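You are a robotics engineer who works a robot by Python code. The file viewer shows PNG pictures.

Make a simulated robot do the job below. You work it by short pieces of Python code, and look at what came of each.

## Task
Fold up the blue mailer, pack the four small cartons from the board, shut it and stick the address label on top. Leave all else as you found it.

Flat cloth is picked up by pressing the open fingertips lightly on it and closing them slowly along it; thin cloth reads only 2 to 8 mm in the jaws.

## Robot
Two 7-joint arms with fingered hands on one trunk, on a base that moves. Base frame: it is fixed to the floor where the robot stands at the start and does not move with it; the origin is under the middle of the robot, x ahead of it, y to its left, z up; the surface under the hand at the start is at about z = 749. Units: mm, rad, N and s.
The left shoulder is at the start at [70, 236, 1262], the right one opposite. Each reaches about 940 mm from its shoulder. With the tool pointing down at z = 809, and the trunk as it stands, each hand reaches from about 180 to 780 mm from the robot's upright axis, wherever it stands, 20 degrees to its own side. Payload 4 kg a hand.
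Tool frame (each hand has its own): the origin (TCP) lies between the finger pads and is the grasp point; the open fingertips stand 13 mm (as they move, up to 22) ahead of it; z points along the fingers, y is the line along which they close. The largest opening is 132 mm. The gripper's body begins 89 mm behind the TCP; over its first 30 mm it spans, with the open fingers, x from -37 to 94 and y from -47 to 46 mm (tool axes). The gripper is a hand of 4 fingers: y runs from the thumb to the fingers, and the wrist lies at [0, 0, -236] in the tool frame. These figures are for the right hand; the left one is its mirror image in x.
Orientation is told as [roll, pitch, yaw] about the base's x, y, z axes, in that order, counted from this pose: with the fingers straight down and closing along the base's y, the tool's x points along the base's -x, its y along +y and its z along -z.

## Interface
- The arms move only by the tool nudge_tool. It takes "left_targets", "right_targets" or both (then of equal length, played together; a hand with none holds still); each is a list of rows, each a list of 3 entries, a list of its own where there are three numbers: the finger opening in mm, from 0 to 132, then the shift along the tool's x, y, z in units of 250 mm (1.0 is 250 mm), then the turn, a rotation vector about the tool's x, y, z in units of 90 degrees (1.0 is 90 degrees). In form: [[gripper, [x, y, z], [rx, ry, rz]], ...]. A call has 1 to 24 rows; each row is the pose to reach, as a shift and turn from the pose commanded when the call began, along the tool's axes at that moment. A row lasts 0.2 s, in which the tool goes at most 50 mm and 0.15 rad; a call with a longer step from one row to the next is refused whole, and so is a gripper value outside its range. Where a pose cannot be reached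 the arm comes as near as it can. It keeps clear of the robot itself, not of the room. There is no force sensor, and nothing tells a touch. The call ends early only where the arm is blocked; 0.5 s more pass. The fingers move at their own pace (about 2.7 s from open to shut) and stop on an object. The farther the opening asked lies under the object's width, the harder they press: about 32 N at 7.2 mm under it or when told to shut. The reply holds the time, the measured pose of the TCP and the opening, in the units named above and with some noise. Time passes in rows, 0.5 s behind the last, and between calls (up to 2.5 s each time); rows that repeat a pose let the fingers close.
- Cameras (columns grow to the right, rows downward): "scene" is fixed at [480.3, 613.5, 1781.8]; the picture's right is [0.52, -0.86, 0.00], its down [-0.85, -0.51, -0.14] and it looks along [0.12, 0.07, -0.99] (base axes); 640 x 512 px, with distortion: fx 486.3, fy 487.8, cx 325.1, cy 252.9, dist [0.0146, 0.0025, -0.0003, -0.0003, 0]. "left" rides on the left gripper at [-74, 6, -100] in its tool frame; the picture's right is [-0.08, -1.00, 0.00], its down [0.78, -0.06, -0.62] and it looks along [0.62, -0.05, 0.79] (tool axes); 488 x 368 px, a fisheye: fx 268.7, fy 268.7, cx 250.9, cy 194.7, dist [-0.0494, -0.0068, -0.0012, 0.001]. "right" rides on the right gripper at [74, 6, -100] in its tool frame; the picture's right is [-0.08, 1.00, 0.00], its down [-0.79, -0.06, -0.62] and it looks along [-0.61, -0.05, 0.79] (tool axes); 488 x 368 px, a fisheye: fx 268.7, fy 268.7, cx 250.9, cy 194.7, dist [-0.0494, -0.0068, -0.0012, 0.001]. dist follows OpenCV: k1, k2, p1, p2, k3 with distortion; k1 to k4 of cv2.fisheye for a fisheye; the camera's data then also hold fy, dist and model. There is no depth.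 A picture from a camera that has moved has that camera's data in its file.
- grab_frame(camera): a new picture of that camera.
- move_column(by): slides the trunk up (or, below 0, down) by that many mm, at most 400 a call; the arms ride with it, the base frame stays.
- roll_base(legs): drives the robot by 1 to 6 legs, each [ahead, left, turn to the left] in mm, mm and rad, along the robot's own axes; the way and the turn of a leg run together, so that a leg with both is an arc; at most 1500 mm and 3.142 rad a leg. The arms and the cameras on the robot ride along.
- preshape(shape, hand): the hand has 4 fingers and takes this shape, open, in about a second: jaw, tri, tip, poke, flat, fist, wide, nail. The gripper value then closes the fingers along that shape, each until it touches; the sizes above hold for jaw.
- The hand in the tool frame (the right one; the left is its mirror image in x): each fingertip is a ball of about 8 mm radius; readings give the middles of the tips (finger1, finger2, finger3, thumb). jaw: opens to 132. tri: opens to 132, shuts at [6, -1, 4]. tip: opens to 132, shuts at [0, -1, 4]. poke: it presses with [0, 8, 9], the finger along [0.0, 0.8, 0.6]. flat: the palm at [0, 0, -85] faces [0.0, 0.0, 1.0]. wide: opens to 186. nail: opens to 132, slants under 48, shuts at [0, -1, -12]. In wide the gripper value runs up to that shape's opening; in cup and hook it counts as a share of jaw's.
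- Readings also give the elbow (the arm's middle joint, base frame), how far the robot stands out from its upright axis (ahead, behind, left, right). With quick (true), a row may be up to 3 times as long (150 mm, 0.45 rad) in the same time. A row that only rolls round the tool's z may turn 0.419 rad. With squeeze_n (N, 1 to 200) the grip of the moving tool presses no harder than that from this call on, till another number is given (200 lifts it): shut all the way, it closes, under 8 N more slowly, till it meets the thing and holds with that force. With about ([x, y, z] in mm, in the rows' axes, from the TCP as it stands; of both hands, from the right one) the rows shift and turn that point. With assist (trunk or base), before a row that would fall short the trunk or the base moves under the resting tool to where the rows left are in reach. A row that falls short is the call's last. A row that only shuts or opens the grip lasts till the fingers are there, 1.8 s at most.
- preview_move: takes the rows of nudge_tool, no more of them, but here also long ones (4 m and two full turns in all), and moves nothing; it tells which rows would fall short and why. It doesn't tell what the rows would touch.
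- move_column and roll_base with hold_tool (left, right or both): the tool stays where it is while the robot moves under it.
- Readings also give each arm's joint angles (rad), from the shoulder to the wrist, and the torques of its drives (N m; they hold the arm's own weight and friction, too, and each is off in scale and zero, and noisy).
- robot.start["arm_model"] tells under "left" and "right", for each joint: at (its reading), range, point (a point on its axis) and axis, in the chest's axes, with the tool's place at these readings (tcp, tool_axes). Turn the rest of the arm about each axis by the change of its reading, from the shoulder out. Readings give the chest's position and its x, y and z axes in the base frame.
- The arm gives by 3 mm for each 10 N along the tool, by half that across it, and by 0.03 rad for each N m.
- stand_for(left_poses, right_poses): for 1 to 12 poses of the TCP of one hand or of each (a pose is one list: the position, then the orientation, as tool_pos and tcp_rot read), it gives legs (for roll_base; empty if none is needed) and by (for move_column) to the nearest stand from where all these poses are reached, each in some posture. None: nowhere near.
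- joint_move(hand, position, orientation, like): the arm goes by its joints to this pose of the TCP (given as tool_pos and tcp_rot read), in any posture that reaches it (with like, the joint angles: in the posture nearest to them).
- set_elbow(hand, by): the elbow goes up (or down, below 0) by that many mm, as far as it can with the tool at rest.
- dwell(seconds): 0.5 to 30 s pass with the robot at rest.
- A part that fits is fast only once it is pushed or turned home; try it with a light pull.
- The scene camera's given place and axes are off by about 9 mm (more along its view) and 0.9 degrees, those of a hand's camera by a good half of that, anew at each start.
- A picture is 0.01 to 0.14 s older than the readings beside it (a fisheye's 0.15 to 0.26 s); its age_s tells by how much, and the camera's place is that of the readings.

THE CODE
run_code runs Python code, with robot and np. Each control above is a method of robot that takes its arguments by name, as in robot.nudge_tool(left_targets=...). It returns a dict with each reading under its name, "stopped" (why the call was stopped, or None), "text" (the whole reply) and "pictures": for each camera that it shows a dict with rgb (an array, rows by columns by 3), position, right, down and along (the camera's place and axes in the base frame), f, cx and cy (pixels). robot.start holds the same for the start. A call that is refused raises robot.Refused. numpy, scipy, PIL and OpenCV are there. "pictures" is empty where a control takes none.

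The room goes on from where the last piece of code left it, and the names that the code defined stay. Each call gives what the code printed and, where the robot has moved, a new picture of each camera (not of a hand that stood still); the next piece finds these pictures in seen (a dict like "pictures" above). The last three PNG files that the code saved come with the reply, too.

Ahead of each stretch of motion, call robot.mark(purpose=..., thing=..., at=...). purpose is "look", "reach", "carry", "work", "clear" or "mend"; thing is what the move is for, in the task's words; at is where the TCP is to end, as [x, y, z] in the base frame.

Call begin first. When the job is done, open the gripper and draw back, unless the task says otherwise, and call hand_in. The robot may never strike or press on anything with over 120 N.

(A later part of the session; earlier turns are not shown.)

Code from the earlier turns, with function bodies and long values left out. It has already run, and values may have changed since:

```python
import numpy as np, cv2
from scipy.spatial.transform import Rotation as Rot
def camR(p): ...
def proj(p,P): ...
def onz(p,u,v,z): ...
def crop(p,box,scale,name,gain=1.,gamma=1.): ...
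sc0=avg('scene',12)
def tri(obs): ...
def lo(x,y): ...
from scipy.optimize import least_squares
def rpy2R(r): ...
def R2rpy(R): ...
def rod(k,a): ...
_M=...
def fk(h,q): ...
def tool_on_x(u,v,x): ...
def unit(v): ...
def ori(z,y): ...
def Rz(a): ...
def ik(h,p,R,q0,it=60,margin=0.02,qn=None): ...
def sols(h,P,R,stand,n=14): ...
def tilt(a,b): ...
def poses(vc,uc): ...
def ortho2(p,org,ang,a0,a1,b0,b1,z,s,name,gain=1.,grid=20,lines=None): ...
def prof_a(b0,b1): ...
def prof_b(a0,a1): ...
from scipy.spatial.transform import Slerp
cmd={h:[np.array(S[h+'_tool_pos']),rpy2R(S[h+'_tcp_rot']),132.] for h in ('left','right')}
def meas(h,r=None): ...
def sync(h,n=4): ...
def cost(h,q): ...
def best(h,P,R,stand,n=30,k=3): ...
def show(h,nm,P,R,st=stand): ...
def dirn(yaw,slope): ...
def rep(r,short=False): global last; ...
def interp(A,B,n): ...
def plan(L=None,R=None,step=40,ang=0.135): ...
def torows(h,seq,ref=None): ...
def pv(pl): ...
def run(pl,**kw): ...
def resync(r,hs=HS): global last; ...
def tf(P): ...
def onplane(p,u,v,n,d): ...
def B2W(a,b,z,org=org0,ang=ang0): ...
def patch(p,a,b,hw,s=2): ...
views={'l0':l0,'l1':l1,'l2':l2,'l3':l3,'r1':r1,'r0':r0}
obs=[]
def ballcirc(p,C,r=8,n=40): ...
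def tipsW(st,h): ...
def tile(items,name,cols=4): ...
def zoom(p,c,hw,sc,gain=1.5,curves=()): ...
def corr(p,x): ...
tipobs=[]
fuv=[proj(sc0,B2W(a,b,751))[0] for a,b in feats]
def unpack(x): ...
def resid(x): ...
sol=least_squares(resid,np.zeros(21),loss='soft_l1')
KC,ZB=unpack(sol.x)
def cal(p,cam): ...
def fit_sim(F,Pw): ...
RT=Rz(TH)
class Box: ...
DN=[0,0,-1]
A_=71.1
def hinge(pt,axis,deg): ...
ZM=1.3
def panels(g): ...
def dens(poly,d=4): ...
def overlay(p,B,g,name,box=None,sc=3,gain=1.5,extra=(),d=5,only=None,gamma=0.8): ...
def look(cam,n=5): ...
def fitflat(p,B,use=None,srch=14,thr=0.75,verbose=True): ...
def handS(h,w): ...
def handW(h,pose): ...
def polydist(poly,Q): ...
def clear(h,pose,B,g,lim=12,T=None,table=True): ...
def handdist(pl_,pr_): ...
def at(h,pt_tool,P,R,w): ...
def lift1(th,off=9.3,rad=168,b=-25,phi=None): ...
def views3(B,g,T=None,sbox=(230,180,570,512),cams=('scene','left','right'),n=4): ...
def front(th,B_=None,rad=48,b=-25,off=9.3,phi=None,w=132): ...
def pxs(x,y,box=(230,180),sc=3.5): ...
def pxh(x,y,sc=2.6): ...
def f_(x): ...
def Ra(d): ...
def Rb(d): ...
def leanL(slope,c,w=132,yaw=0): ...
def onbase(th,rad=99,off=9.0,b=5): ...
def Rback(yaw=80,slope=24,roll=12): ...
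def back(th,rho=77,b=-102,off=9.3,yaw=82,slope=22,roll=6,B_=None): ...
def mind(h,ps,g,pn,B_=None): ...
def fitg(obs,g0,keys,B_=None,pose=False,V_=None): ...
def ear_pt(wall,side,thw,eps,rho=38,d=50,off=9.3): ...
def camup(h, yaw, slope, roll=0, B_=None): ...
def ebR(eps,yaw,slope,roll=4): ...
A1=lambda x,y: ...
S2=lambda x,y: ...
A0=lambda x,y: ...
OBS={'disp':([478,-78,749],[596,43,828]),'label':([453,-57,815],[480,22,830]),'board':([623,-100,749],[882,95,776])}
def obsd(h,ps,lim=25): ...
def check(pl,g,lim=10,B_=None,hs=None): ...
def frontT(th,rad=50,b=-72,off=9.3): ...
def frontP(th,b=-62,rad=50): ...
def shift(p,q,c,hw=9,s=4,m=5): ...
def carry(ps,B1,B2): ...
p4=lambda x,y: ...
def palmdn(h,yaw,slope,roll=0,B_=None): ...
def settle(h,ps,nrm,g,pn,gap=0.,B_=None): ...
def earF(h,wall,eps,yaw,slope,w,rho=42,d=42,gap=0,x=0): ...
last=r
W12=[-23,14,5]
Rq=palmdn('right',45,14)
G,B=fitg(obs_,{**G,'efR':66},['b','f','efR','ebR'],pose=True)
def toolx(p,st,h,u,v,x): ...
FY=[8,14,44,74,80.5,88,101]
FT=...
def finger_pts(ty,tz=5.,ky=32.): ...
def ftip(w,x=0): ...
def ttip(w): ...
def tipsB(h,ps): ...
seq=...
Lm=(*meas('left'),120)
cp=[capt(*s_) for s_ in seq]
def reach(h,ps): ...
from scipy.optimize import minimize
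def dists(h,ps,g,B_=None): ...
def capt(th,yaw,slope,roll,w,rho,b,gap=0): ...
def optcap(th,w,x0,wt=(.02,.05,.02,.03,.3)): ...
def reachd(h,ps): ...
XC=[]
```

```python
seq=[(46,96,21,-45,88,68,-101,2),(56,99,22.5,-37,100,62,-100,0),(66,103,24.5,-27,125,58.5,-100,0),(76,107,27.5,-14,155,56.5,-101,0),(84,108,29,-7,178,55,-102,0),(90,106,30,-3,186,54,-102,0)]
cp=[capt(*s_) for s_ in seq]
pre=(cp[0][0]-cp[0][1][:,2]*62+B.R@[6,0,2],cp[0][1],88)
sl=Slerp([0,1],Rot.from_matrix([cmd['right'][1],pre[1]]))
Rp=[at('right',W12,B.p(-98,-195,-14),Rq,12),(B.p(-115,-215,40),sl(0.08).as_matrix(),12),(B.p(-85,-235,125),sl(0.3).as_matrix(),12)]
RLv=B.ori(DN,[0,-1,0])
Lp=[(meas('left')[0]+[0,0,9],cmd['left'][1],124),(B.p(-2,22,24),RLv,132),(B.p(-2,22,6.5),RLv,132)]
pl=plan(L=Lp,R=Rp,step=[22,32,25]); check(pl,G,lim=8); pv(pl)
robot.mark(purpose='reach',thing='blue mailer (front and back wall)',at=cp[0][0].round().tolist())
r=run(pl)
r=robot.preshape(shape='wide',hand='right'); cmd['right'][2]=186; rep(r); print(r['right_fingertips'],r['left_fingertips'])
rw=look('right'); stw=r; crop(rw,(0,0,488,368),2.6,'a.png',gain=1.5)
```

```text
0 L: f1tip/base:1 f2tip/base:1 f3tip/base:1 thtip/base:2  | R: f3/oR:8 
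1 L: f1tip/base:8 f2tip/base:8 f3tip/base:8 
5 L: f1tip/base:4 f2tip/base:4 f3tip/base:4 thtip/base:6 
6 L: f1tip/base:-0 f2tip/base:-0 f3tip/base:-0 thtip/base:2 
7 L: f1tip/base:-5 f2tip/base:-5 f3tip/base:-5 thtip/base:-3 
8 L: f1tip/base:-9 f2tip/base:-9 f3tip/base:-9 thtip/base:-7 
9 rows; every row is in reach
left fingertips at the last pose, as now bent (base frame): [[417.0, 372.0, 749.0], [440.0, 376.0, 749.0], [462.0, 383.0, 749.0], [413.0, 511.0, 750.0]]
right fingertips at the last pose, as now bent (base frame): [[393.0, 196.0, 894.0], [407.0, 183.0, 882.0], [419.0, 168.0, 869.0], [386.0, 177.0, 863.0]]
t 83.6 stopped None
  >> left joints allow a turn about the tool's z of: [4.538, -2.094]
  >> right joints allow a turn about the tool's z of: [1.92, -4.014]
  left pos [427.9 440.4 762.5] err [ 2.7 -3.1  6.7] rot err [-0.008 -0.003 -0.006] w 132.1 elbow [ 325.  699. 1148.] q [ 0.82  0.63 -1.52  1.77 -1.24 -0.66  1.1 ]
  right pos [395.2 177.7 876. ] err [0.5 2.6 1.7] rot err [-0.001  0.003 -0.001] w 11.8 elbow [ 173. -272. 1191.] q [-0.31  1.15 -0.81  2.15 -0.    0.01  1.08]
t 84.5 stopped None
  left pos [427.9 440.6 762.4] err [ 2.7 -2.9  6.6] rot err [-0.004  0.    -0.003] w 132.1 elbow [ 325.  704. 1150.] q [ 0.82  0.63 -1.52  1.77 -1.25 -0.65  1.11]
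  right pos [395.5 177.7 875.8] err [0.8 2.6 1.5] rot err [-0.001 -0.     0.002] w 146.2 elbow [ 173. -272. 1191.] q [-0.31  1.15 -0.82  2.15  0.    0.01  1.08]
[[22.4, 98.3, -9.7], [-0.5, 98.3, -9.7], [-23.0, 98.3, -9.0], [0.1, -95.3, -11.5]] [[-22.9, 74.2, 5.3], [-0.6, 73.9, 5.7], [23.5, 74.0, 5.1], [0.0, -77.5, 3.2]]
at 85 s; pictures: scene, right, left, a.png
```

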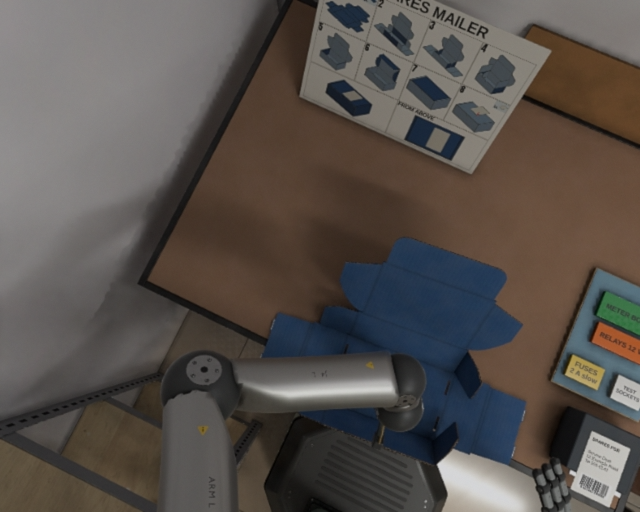

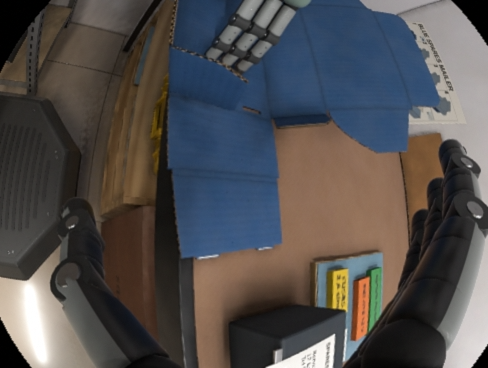

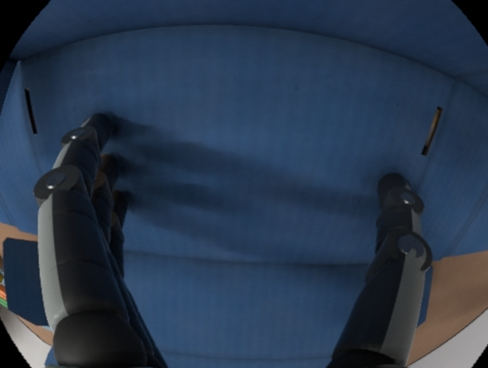

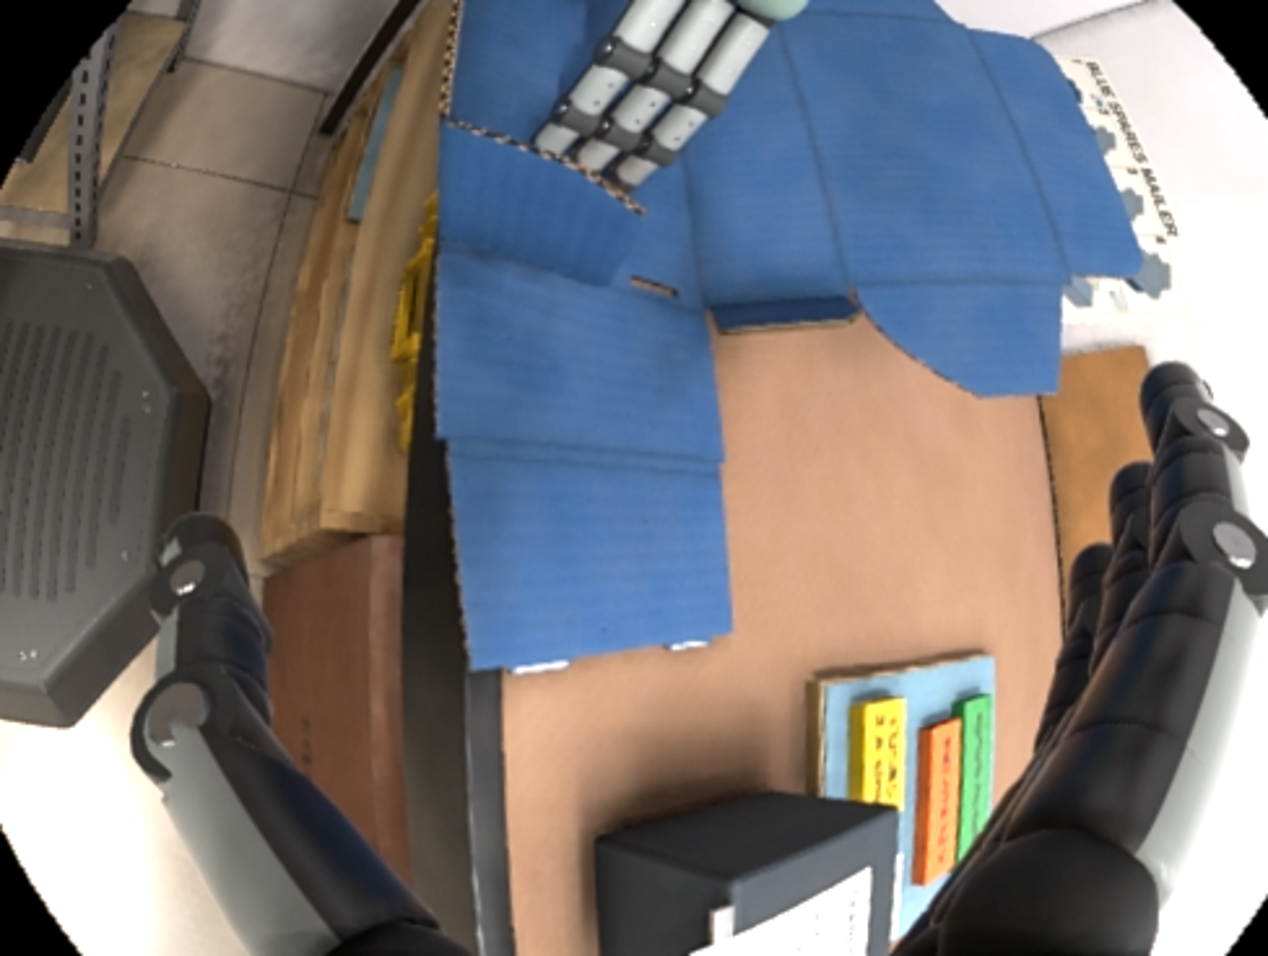

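```python
cmd['right'][0]=cmd['right'][0]+[0.5,2.2,1.5]
sl=Slerp([0,1],Rot.from_matrix([cmd['right'][1],pre[1]]))
Rp=[(B.p(-15,-235,128),sl(0.45).as_matrix(),130),(B.p(60,-205,112),sl(0.85).as_matrix(),95),pre]
print(B.inv(pre[0]).round())
pl=plan(R=Rp,step=[30,30,18]); check(pl,G,lim=14); pv(pl)
```

```text
[  86. -161.   87.]
13 R: f1tip/wR:12 
14 R: f1tip/wR:6 f1/wR:8 
15 rows; every row is in reach
right fingertips at the last pose, as now bent (base frame): [[639.0, 278.0, 790.0], [626.0, 268.0, 774.0], [614.0, 256.0, 758.0], [477.0, 271.0, 907.0]]
at 85 s; pictures: scene
```

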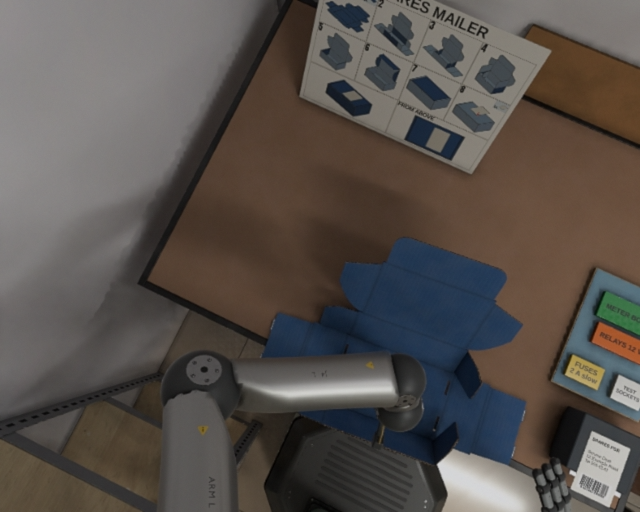

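```python
pre=(cp[0][0]-cp[0][1][:,2]*66+B.R@[3,0,-17],cp[0][1],88)
Rp=[(B.p(-15,-235,128),sl(0.45).as_matrix(),130),(B.p(62,-210,100),sl(0.88).as_matrix(),92),pre]
pl=plan(R=Rp+[cp[0]],step=[30,30,18,12]); check(pl,G,lim=10)
r=run(plan(R=Rp,step=[30,30,18])); print(r['right_fingertips'])
V=views3(B,G)
```

```text
11 R:  palm/disp:24
14 R: f3tip/table:10 
15 R: f3tip/table:9 f3/table:10 wrist/disp:24
16 R: f3tip/table:8 f3/table:8 wrist/disp:24
17 R: f3tip/table:6 f3/table:7 f1tip/wR:9 f1/wR:10 wrist/disp:23
18 R: f1tip/b:5 f1tip/ebR:5 f3tip/table:5 f3/table:6 wrist/disp:22
19 R: f1tip/b:3 f1/ebR:3 f1/b:3 f2tip/b:3 wrist/disp:22
20 R: f3tip/b:2 f3tip/ebR:2 f2/b:2 f2/ebR:2 wrist/disp:24
t 88.2 stopped None
  >> right joints allow a turn about the tool's z of: [1.047, -6.283]
  left pos [428.1 440.9 762.8] err [ 2.9 -2.6  7. ] rot err [-0.003 -0.002 -0.003] w 132.1 elbow [ 325.  704. 1150.] q [ 0.82  0.63 -1.52  1.78 -1.25 -0.66  1.11]
  right pos [547.1 277.1 816.7] err [ 0.8  0.1 -1.7] rot err [-0.001 -0.006  0.002] w 86.6 elbow [ 400.  -54. 1111.] q [ 0.69  0.4  -1.03  0.81 -1.23  0.59  2.15]
[[23.3, 51.0, 5.2], [-0.1, 51.7, 5.7], [-23.4, 51.4, 4.9], [-0.2, -52.2, 4.5]]
at 88 s; pictures: scene, right, a.png, b.png, c.png
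```

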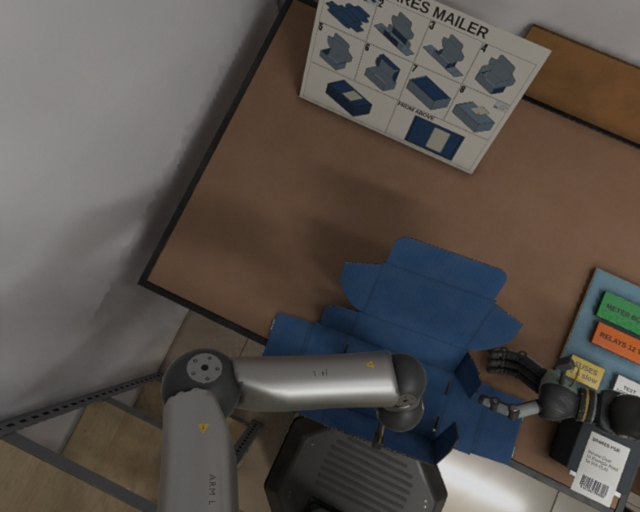

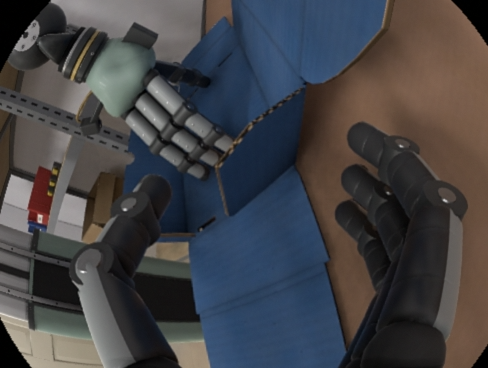

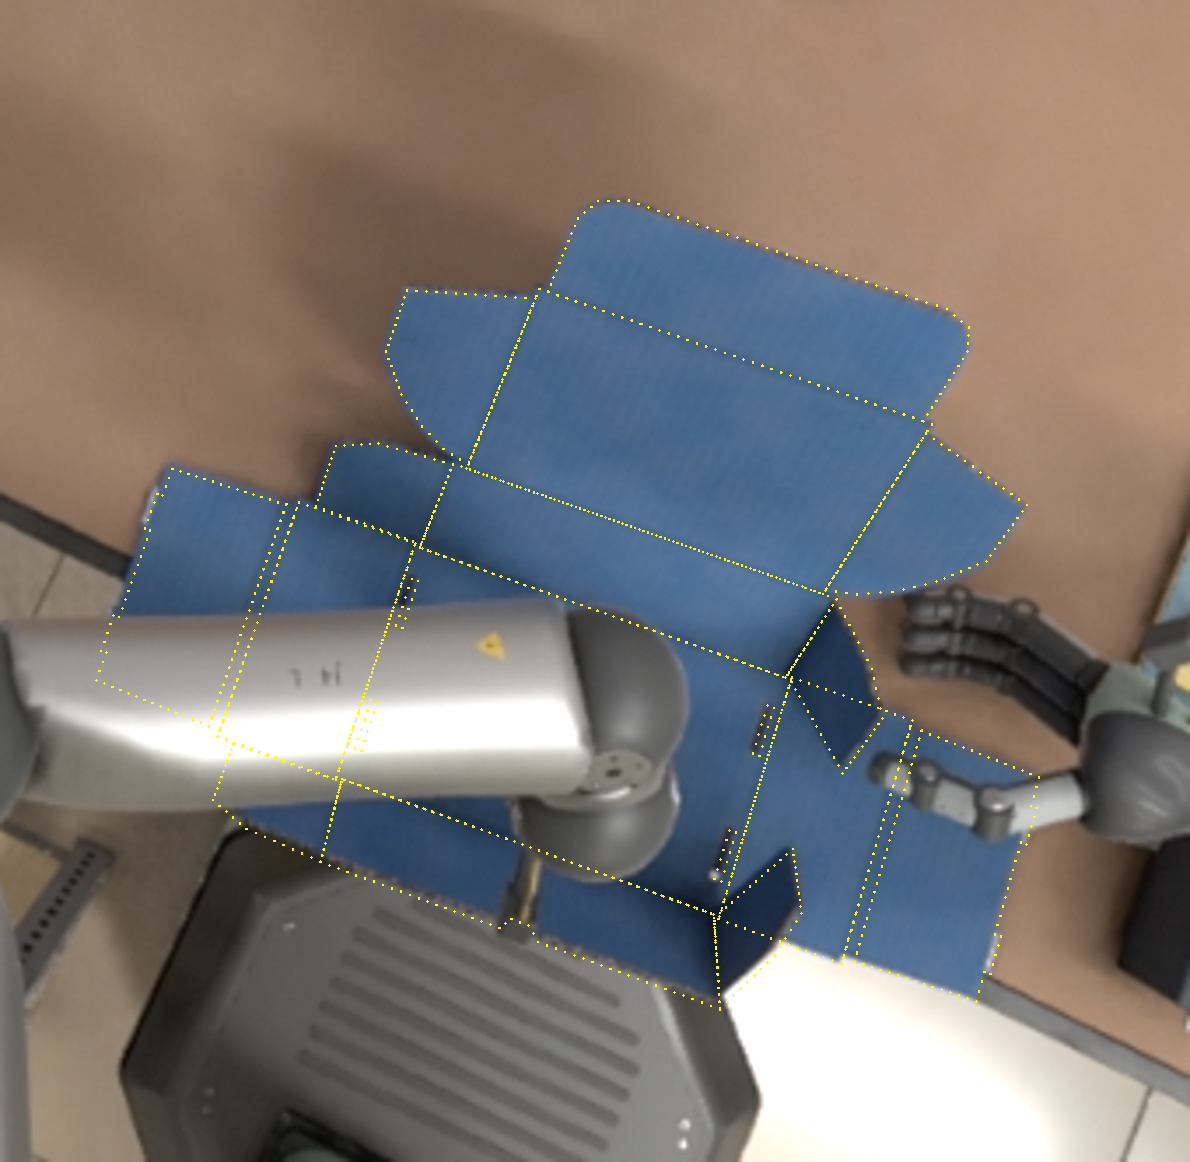

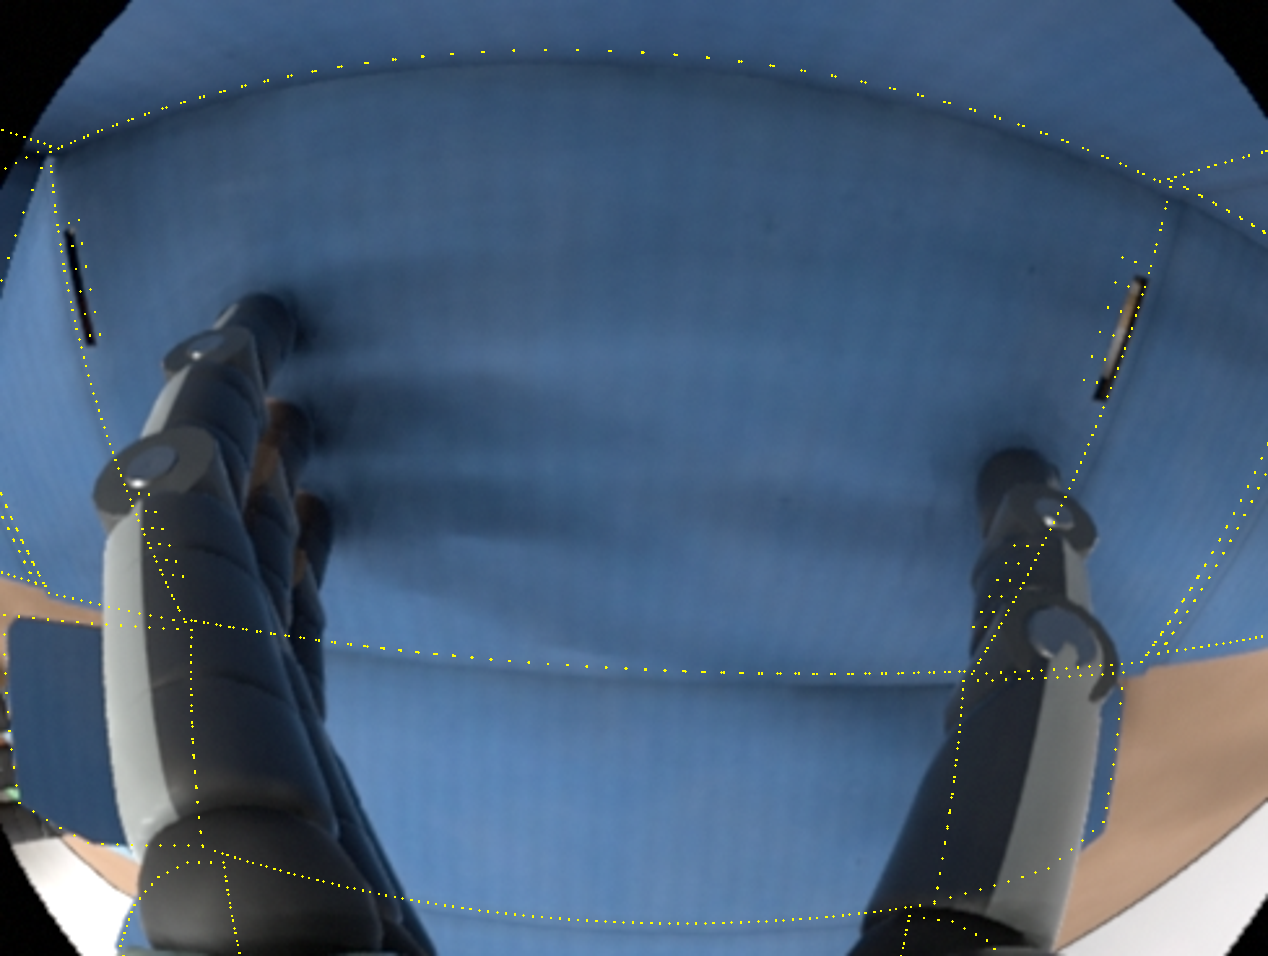

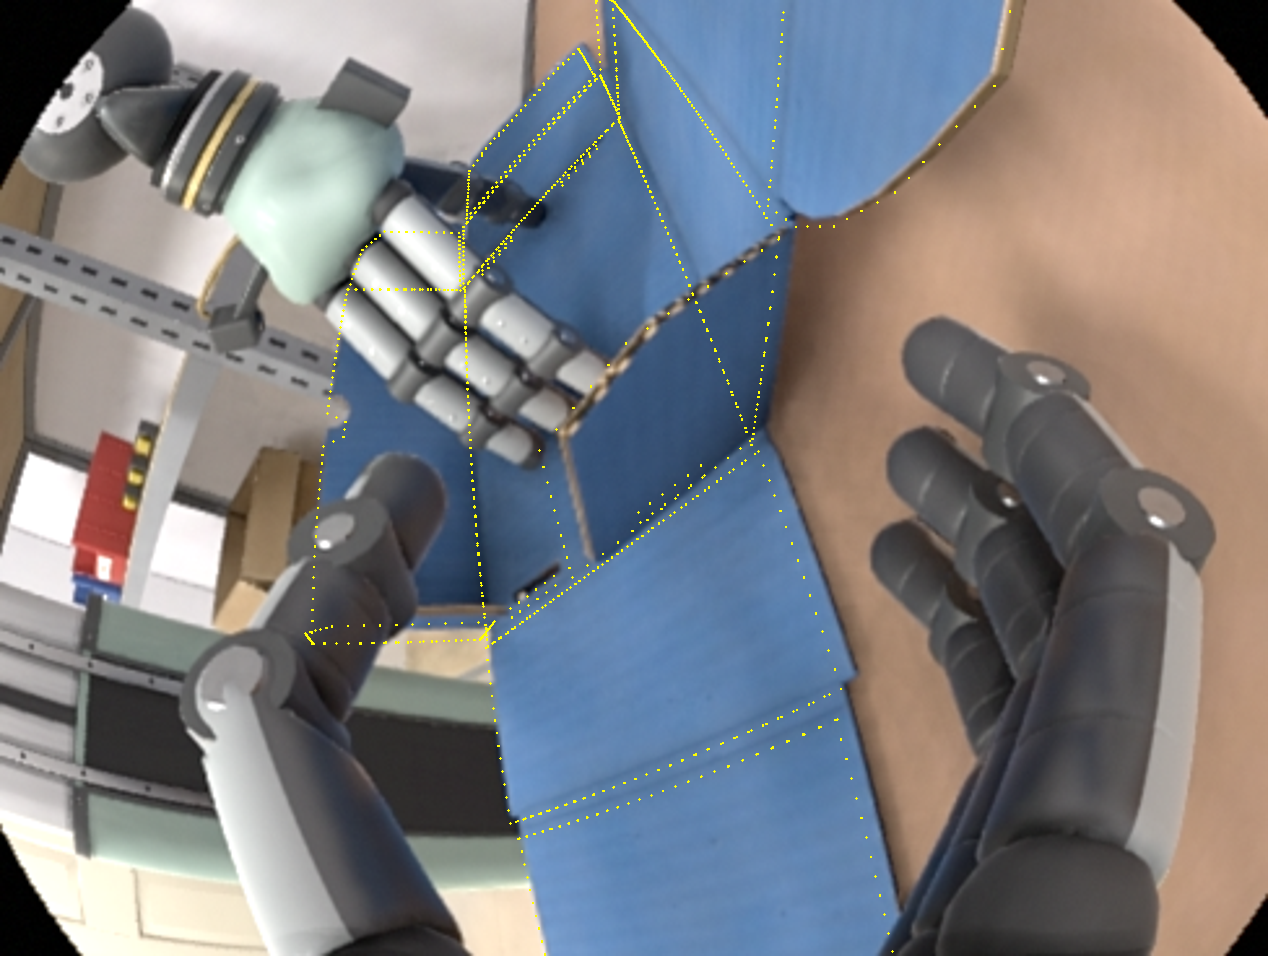

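```python
def uncorr(p,x):
    q=dict(p); Rn=camR(p).T; Rc=Rn@Rot.from_rotvec(x[3:6]).as_matrix().T
    q['position']=p['position']-Rc@x[:3]; q['right'],q['down'],q['along']=Rc.T; return q
RAW={c:uncorr(V[c],KC[c[0]]) for c in V}
ob2=[('right','oR',2,pxh(856,677)),('right','oR',3,pxh(511,816)),('right','ebR',1,pxh(594,560)),('right','ebR',2,pxh(566,432)),('right','wR',4,pxh(1001,72)),('right','iL',2,pxh(584,45)),
('left','slot1R',None,pxh(80,288)),('left','slot1L',None,pxh(1121,338)),('left','ebR',1,pxh(10,618)),
('scene','iR',2,pxs(1039,775)),('scene','iR',-1,pxs(974,1000)),('scene','iL',2,pxs(169,463)),('scene','slot1R',None,pxs(723,854)),('scene','slot0R',None,pxs(762,728)),('scene','wR',5,pxs(1028,506)),('scene','wL',5,pxs(406,289)),('scene','ebR',1,pxs(842,767)),('scene','efR',1,pxs(790,847)),('scene','f',7,pxs(719,1000))]
def resid2(x):
    K,_=unpack(x); z=752.; s=corr(sc0,K['s']); res=[]
    for nm,k,uv in obs:
        P=onz(s,*fuv[k],z)
        if nm=='l3': P=P+[x[19],x[20],0]
        res+=list((proj(corr(views[nm],K[nm[0]]),P)[0]-uv)/0.9)
    for cam,p,C,uv,sg in tipobs: res+=list((proj(corr(p,K[cam]),C)[0]-uv)/(sg*1.3))
    Bb=Box(x[21],x[22],x[23]/100,749.3); P=panels(dict(b=x[24],ebR=x[25],f=x[26],efR=x[27]))
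    for c,n,i,uv in ob2:
        v=(P[n][i] if i is not None else P[n].mean(0))+([0,0,1.0] if n[0] in 'ois' else 0)
        res+=list((proj(corr(RAW[c],K[c[0]]),Bb.p(v))[0]-uv)/(0.7 if c=='scene' else 1.5))
    res+=list(x[0:6]/[6,6,9,10,10,10])+list(x[6:12]/[3,3,3,6,6,6])+list(x[12:18]/[3,3,3,6,6,6])+[x[18],x[19]/2,x[20]/2]
    return np.array(res)
so2=least_squares(resid2,np.r_[sol.x,B.o[0],B.o[1],B.ang*100,46,60,62,70],loss='soft_l1'); print(sol.x.round(1)); print(so2.x.round(1))
rr=resid2(so2.x); print(rr[-21-2*len(ob2):-21].round(1), np.sqrt((rr**2).mean()))
Bn=Box(so2.x[21],so2.x[22],so2.x[23]/100,749.3); print(B.inv(Bn.o).round(1),np.degrees(Bn.ang))
```

```text
[ 9.5  1.4 -8.4 -6.6 -4.6  9.8 -1.1  2.2  2.1 -1.4  4.2  0.9 -3.  -1.6
 -0.8  1.7 10.7 -2.7  3.1 -0.3  0.7]
[ 1.120e+01  5.000e-01 -1.150e+01 -6.400e+00 -7.700e+00  7.700e+00
 -1.100e+00  2.100e+00  3.100e+00  0.000e+00  5.300e+00 -9.000e-01
 -3.800e+00 -1.200e+00 -1.700e+00  7.000e-01  8.500e+00 -5.600e+00
 -0.000e+00  2.000e-01 -1.200e+00  4.336e+02  4.249e+02  1.990e+01
  4.600e+01  5.800e+01  6.310e+01  6.950e+01]
[-2.1 -0.7  0.8 -0.5 -2.   2.1 -2.2  1.7 -0.1 -0.2 -0.1 -0.1  1.3  0.2
 -0.6 -0.  -0.5  0.9 -0.6 -0.   0.1 -0.8  1.6  0.5  0.3 -0.8  0.  -0.3
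 -1.4 -1.3  0.2 -0.9  0.4  0.9  0.8 -1.2 -0.2  0.5] 0.7614982332286718
[2.6 2.1 0. ] 11.375611702719572
at 88 s; pictures: none, as the robot has not moved
```

```python
KC,_=unpack(so2.x); B=Bn; G.update(b=46,ebR=58,f=63,efR=69.5)
s0c=cal(sc0,'s')
for b in (300,-300,-600): print(tf(onz(s0c,*proj(sc0,B2W(-87+b*-0.0058,b,749))[0],749.3)))
seq=[(46,96,21,-45,88,69.5,-101,2),(56,99,22.5,-37,100,63.5,-100,0),(66,103,24.5,-27,125,60,-100,0),(76,107,27.5,-14,155,57.5,-101,0),(84,108,29,-7,178,56,-102,0),(89,106,30,-3,186,55,-102,0)]
cp=[capt(*s_) for s_ in seq]
pl=plan(R=[cp[0]],step=14)
prev=cp[0]
for ps,n in zip(cp[1:],(3,3,4,3,2)): pl['right']+=interp(prev,ps,n); prev=ps
pv(pl)
robot.mark(purpose='work',thing='blue mailer (back wall)',at=cp[-1][0].round().tolist())
r=run(pl); print(r['right_fingertips'],B.inv(tipsW(r,'right')).round())
G2={**G,'b':89}
V=views3(B,G2)
```

```text
[431.4 931.5 749.3]
[433.  324.2 749.3]
[433.8  22.  749.3]
20 rows; every row is in reach
right fingertips at the last pose, as now bent (base frame): [[491.0, 334.0, 798.0], [495.0, 323.0, 778.0], [500.0, 313.0, 758.0], [403.0, 278.0, 783.0]]
t 92.7 stopped None
  >> right joints allow a turn about the tool's z of: [1.571, -5.411]
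  left pos [428.1 440.9 762.7] err [ 2.9 -2.6  6.9] rot err [-0.004 -0.002 -0.005] w 131.6 elbow [ 323.  703. 1151.] q [ 0.82  0.63 -1.52  1.78 -1.25 -0.66  1.11]
  right pos [451.6 297.9 782.9] err [-0.1 -0.3 -0.5] rot err [-0.002 -0.005 -0.002] w 163.9 elbow [ 381.  -91. 1100.] q [ 0.63  0.51 -1.23  1.2  -1.03  0.4   1.61]
[[22.4, 89.2, -4.7], [0.2, 87.5, -4.2], [-22.7, 87.8, -4.6], [0.2, -91.4, -7.0]] [[  78.  -99.   52.]
 [  78. -110.   32.]
 [  81. -121.   13.]
 [ -94. -156.   41.]]
at 94 s; pictures: scene, right, a.png, b.png, c.png
```

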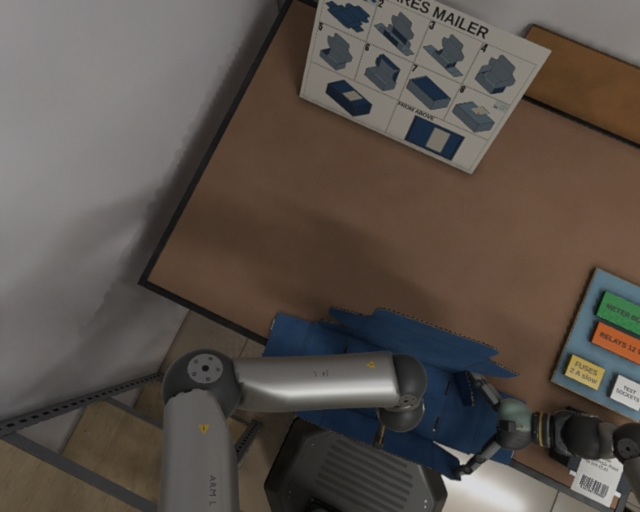

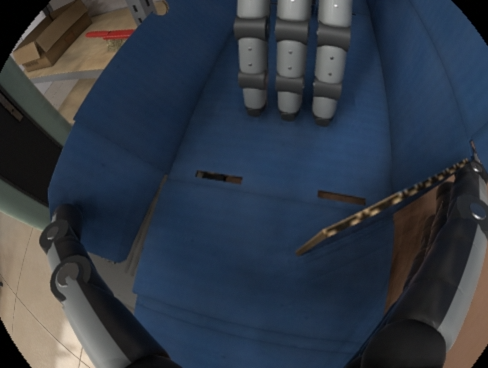

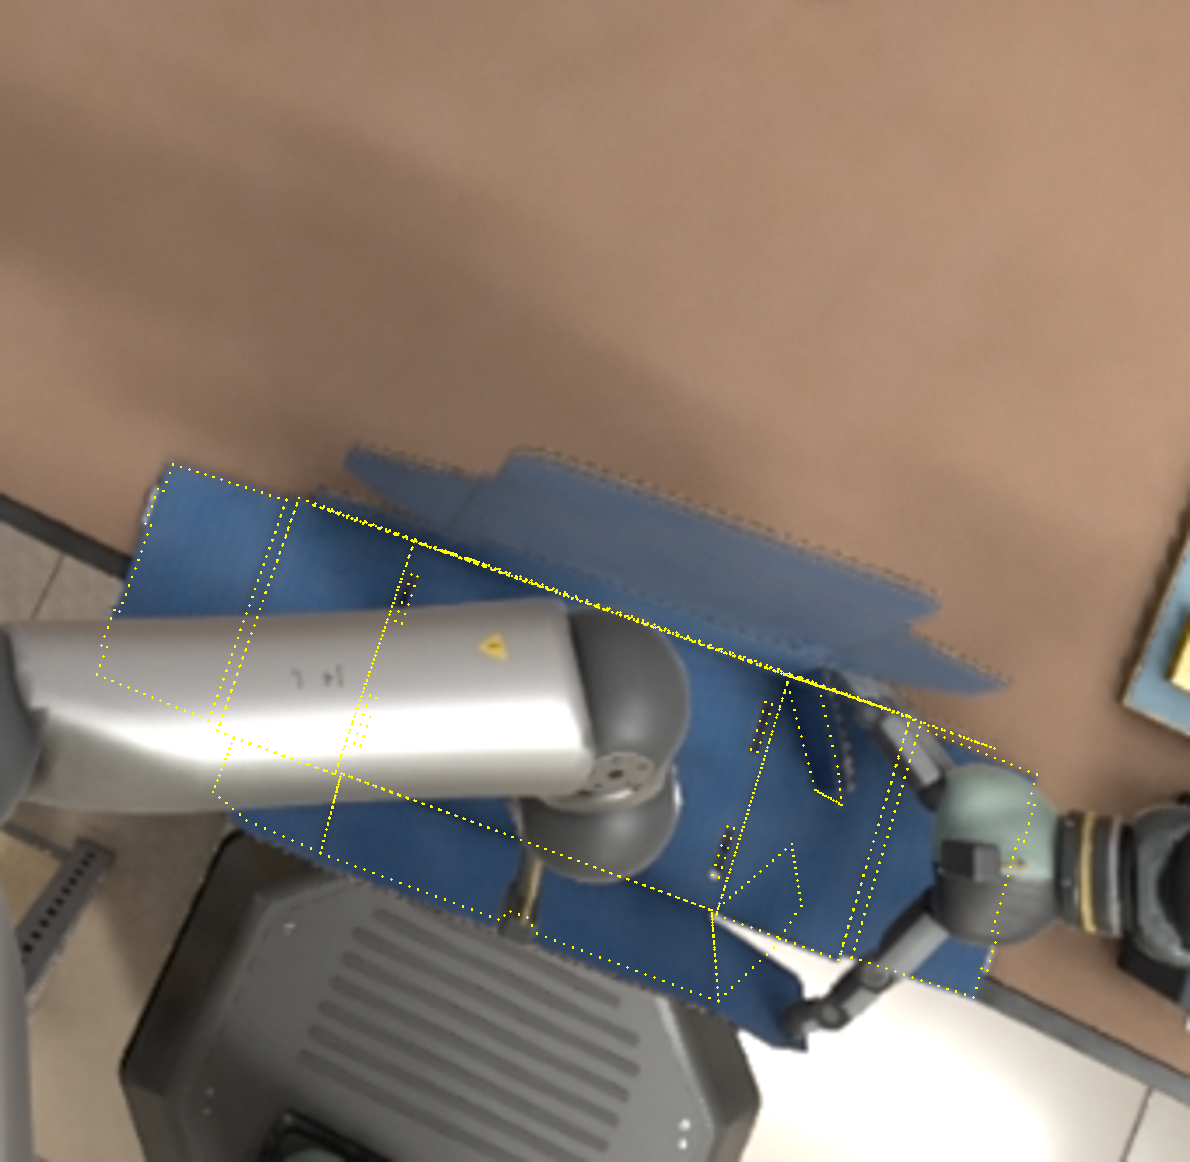

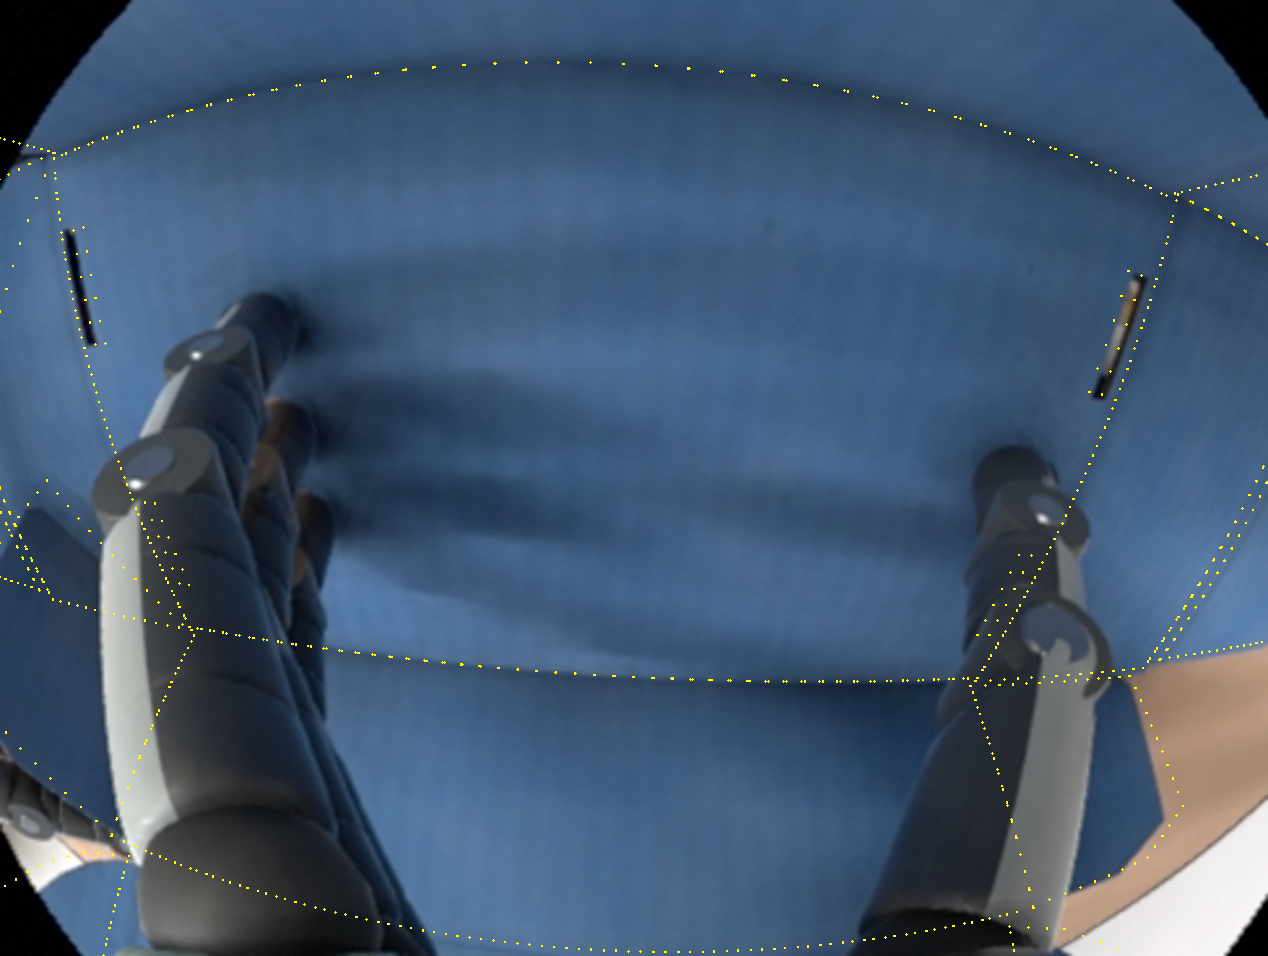

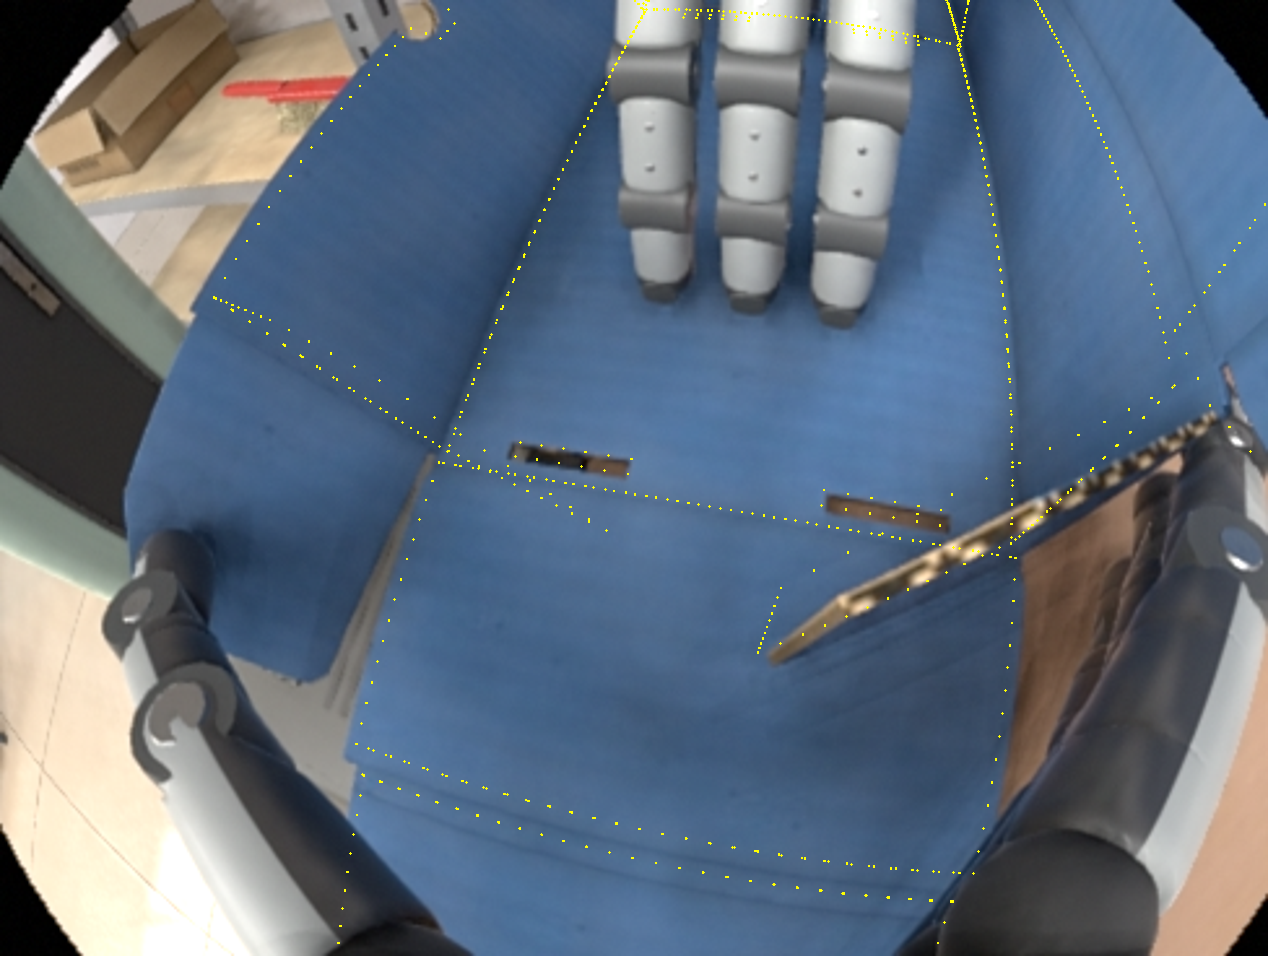

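```python
r=robot.dwell(seconds=0.5); rep(r); print(r['right_fingertips']); print(B.inv(tipsW(r,'right')).round(1))
V={c:look(c) for c in ('scene','right')}
obs_=[('scene','wR',5,pxs(1012,682)),('scene','wL',5,pxs(356,445)),('scene','efR',2,pxs(806,1049)),('right','efR',1,pxh(320,682)),('right','f',7,pxh(193,312)),('right','ebR',3,pxh(843,603)),('right','ebR',1,pxh(775,660))]
G2=fitg(obs_,{**G,'b':80,'efR':-10},['b','f','efR','ebR'])
p=V['right']
print('f dip',toolx(p,last,'right',*pxh(1237,432),32),'pip',toolx(p,last,'right',*pxh(1243,550),33),'t',toolx(p,last,'right',*pxh(137,605),10),toolx(p,last,'right',*pxh(180,708),11))
print(clear('right',(*meas('right'),186),B,G2,lim=15))
overlay(V['right'],B,G2,'a.png',sc=2.6)
```

```text
t 94.0 stopped None
  left pos [428.1 440.7 762.8] err [ 2.9 -2.8  7. ] rot err [-0.004  0.    -0.005] w 131.7 elbow [ 326.  702. 1150.] q [ 0.82  0.63 -1.52  1.77 -1.25 -0.66  1.11]
  right pos [452.1 296.7 783.6] err [ 0.4 -1.5  0.2] rot err [-0.    -0.002 -0.004] w 185.3 elbow [ 380.  -90. 1105.] q [ 0.62  0.51 -1.23  1.2  -1.03  0.4   1.61]
[[22.8, 106.8, -17.0], [0.8, 102.6, -13.1], [-23.6, 102.1, -13.0], [0.1, -102.4, -16.3]]
[[  98.2 -105.9   57.9]
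 [  95.2 -114.5   37.1]
 [  96.8 -126.7   16. ]
 [-102.5 -168.1   47. ]]
{'b': 94.2, 'ebR': 51.5, 'f': 56.2, 'efR': -18.3} res [ -7.9  28.5 -11.1  27.5   0.5   1.3   2.3  -1.1   2.2   0.   28.6 -28.5
  -2.3  11.3]
f dip [ 32.   91.  -34.6] pip [ 33.   67.5 -60.7] t [ 10.  -93.5 -36.5] [ 11.  -68.5 -57.9]
thtip/efR:5 f1/b:6 f1/ebR:6 f1/wR:7 f3tip/table:9 th/efR:10 f3/table:11
at 94 s; pictures: scene, a.png
```

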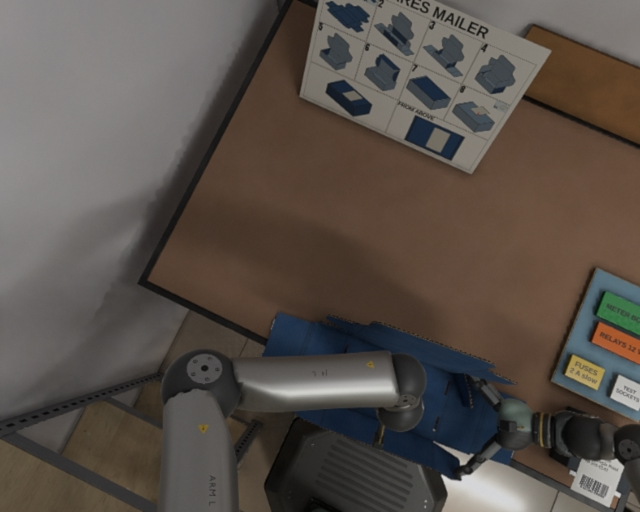

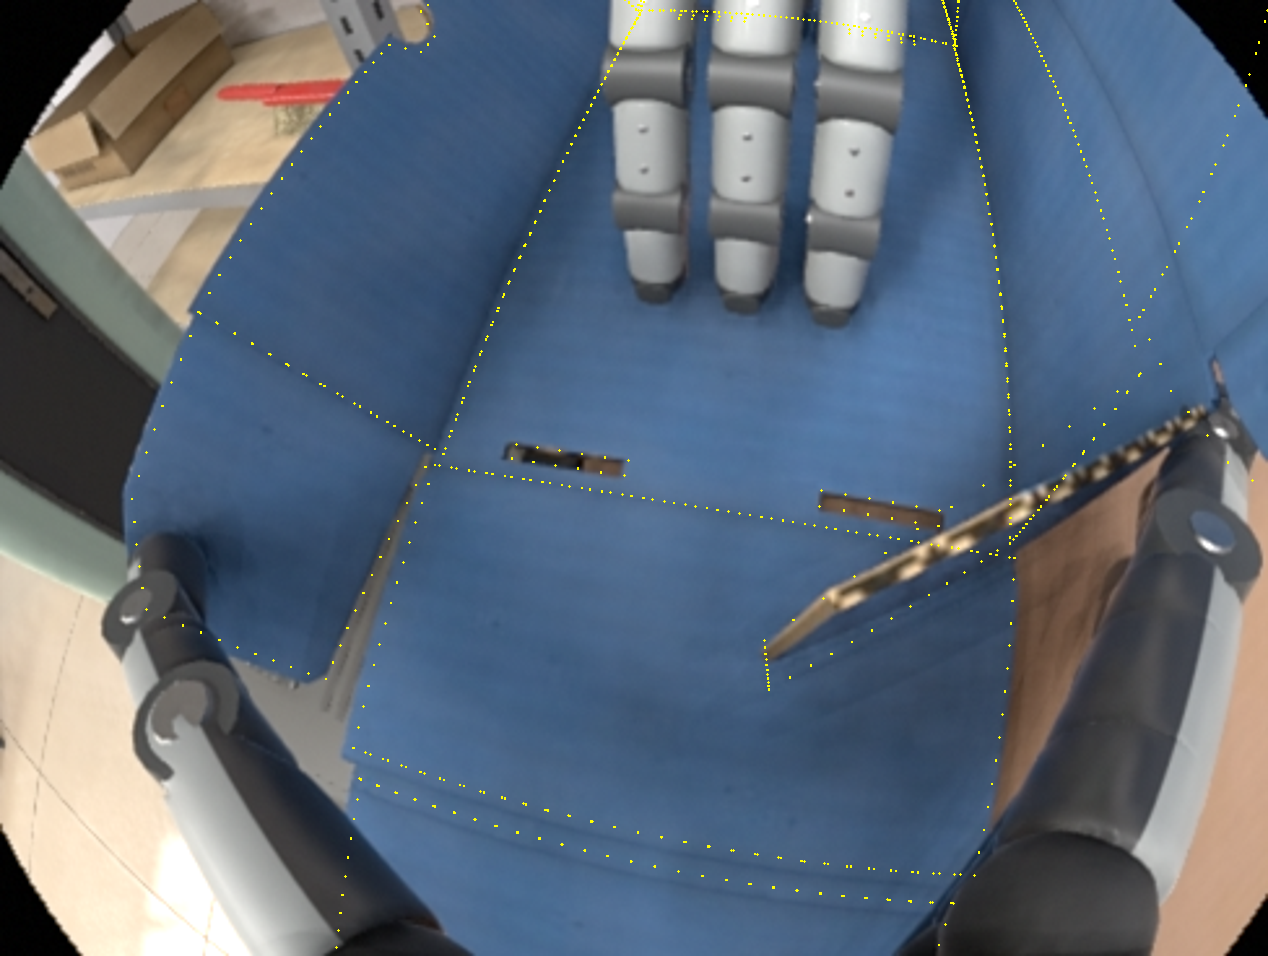

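```python
c0_=tuple(cmd['right']); f1=np.array(ftip(186,23)); Pf1=c0_[0]+c0_[1]@f1
Rn=camup('right',107,30,-15)
ps=at('right',f1,Pf1+B.R@[-3,1,1],Rn,186)
print(tipsB('right',ps)); print(clear('right',ps,B,{**G,'b':88,'efR':0,'f':60},lim=15),obsd('right',ps))
robot.mark(purpose='mend',thing='blue mailer (right front ear)',at=ps[0].round().tolist())
r=run(plan(R=[ps],ang=0.05)); print(r['right_fingertips'],B.inv(tipsW(r,'right')).round(1))
V=views3(B,{**G,'b':87,'efR':40},cams=('scene','right'))
```

```text
{'f1tip': [89.0, -101.0, 57.0], 'f2tip': [86.0, -113.0, 38.0], 'f3tip': [84.0, -126.0, 18.0], 'thtip': [-110.0, -147.0, 84.0]}
f1/b:-5 f1/ebR:-5 f1/wR:-2 f2/b:1 f2/ebR:1 f1/l:3 f2tip/b:4 
t 95.9 stopped None
  >> right joints allow a turn about the tool's z of: [1.396, -5.76]
  left pos [428.1 440.8 762.8] err [ 2.9 -2.7  7. ] rot err [-0.004  0.    -0.005] w 131.8 elbow [ 326.  702. 1150.] q [ 0.82  0.63 -1.52  1.77 -1.25 -0.66  1.11]
  right pos [442.1 305.3 803.2] err [-0.9 -0.5  0. ] rot err [-0.001  0.002 -0.002] w 185.3 elbow [ 371.  -92. 1100.] q [ 0.6   0.52 -1.16  1.29 -1.09  0.34  1.85]
[[23.1, 112.5, -23.0], [0.8, 102.6, -13.1], [-23.6, 102.1, -13.0], [0.2, -103.1, -15.7]] [[ 101.2 -107.9   59.3]
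 [  86.8 -113.2   37.9]
 [  83.6 -126.4   17.6]
 [-110.4 -148.    85.2]]
at 96 s; pictures: scene, right, a.png, b.png
```

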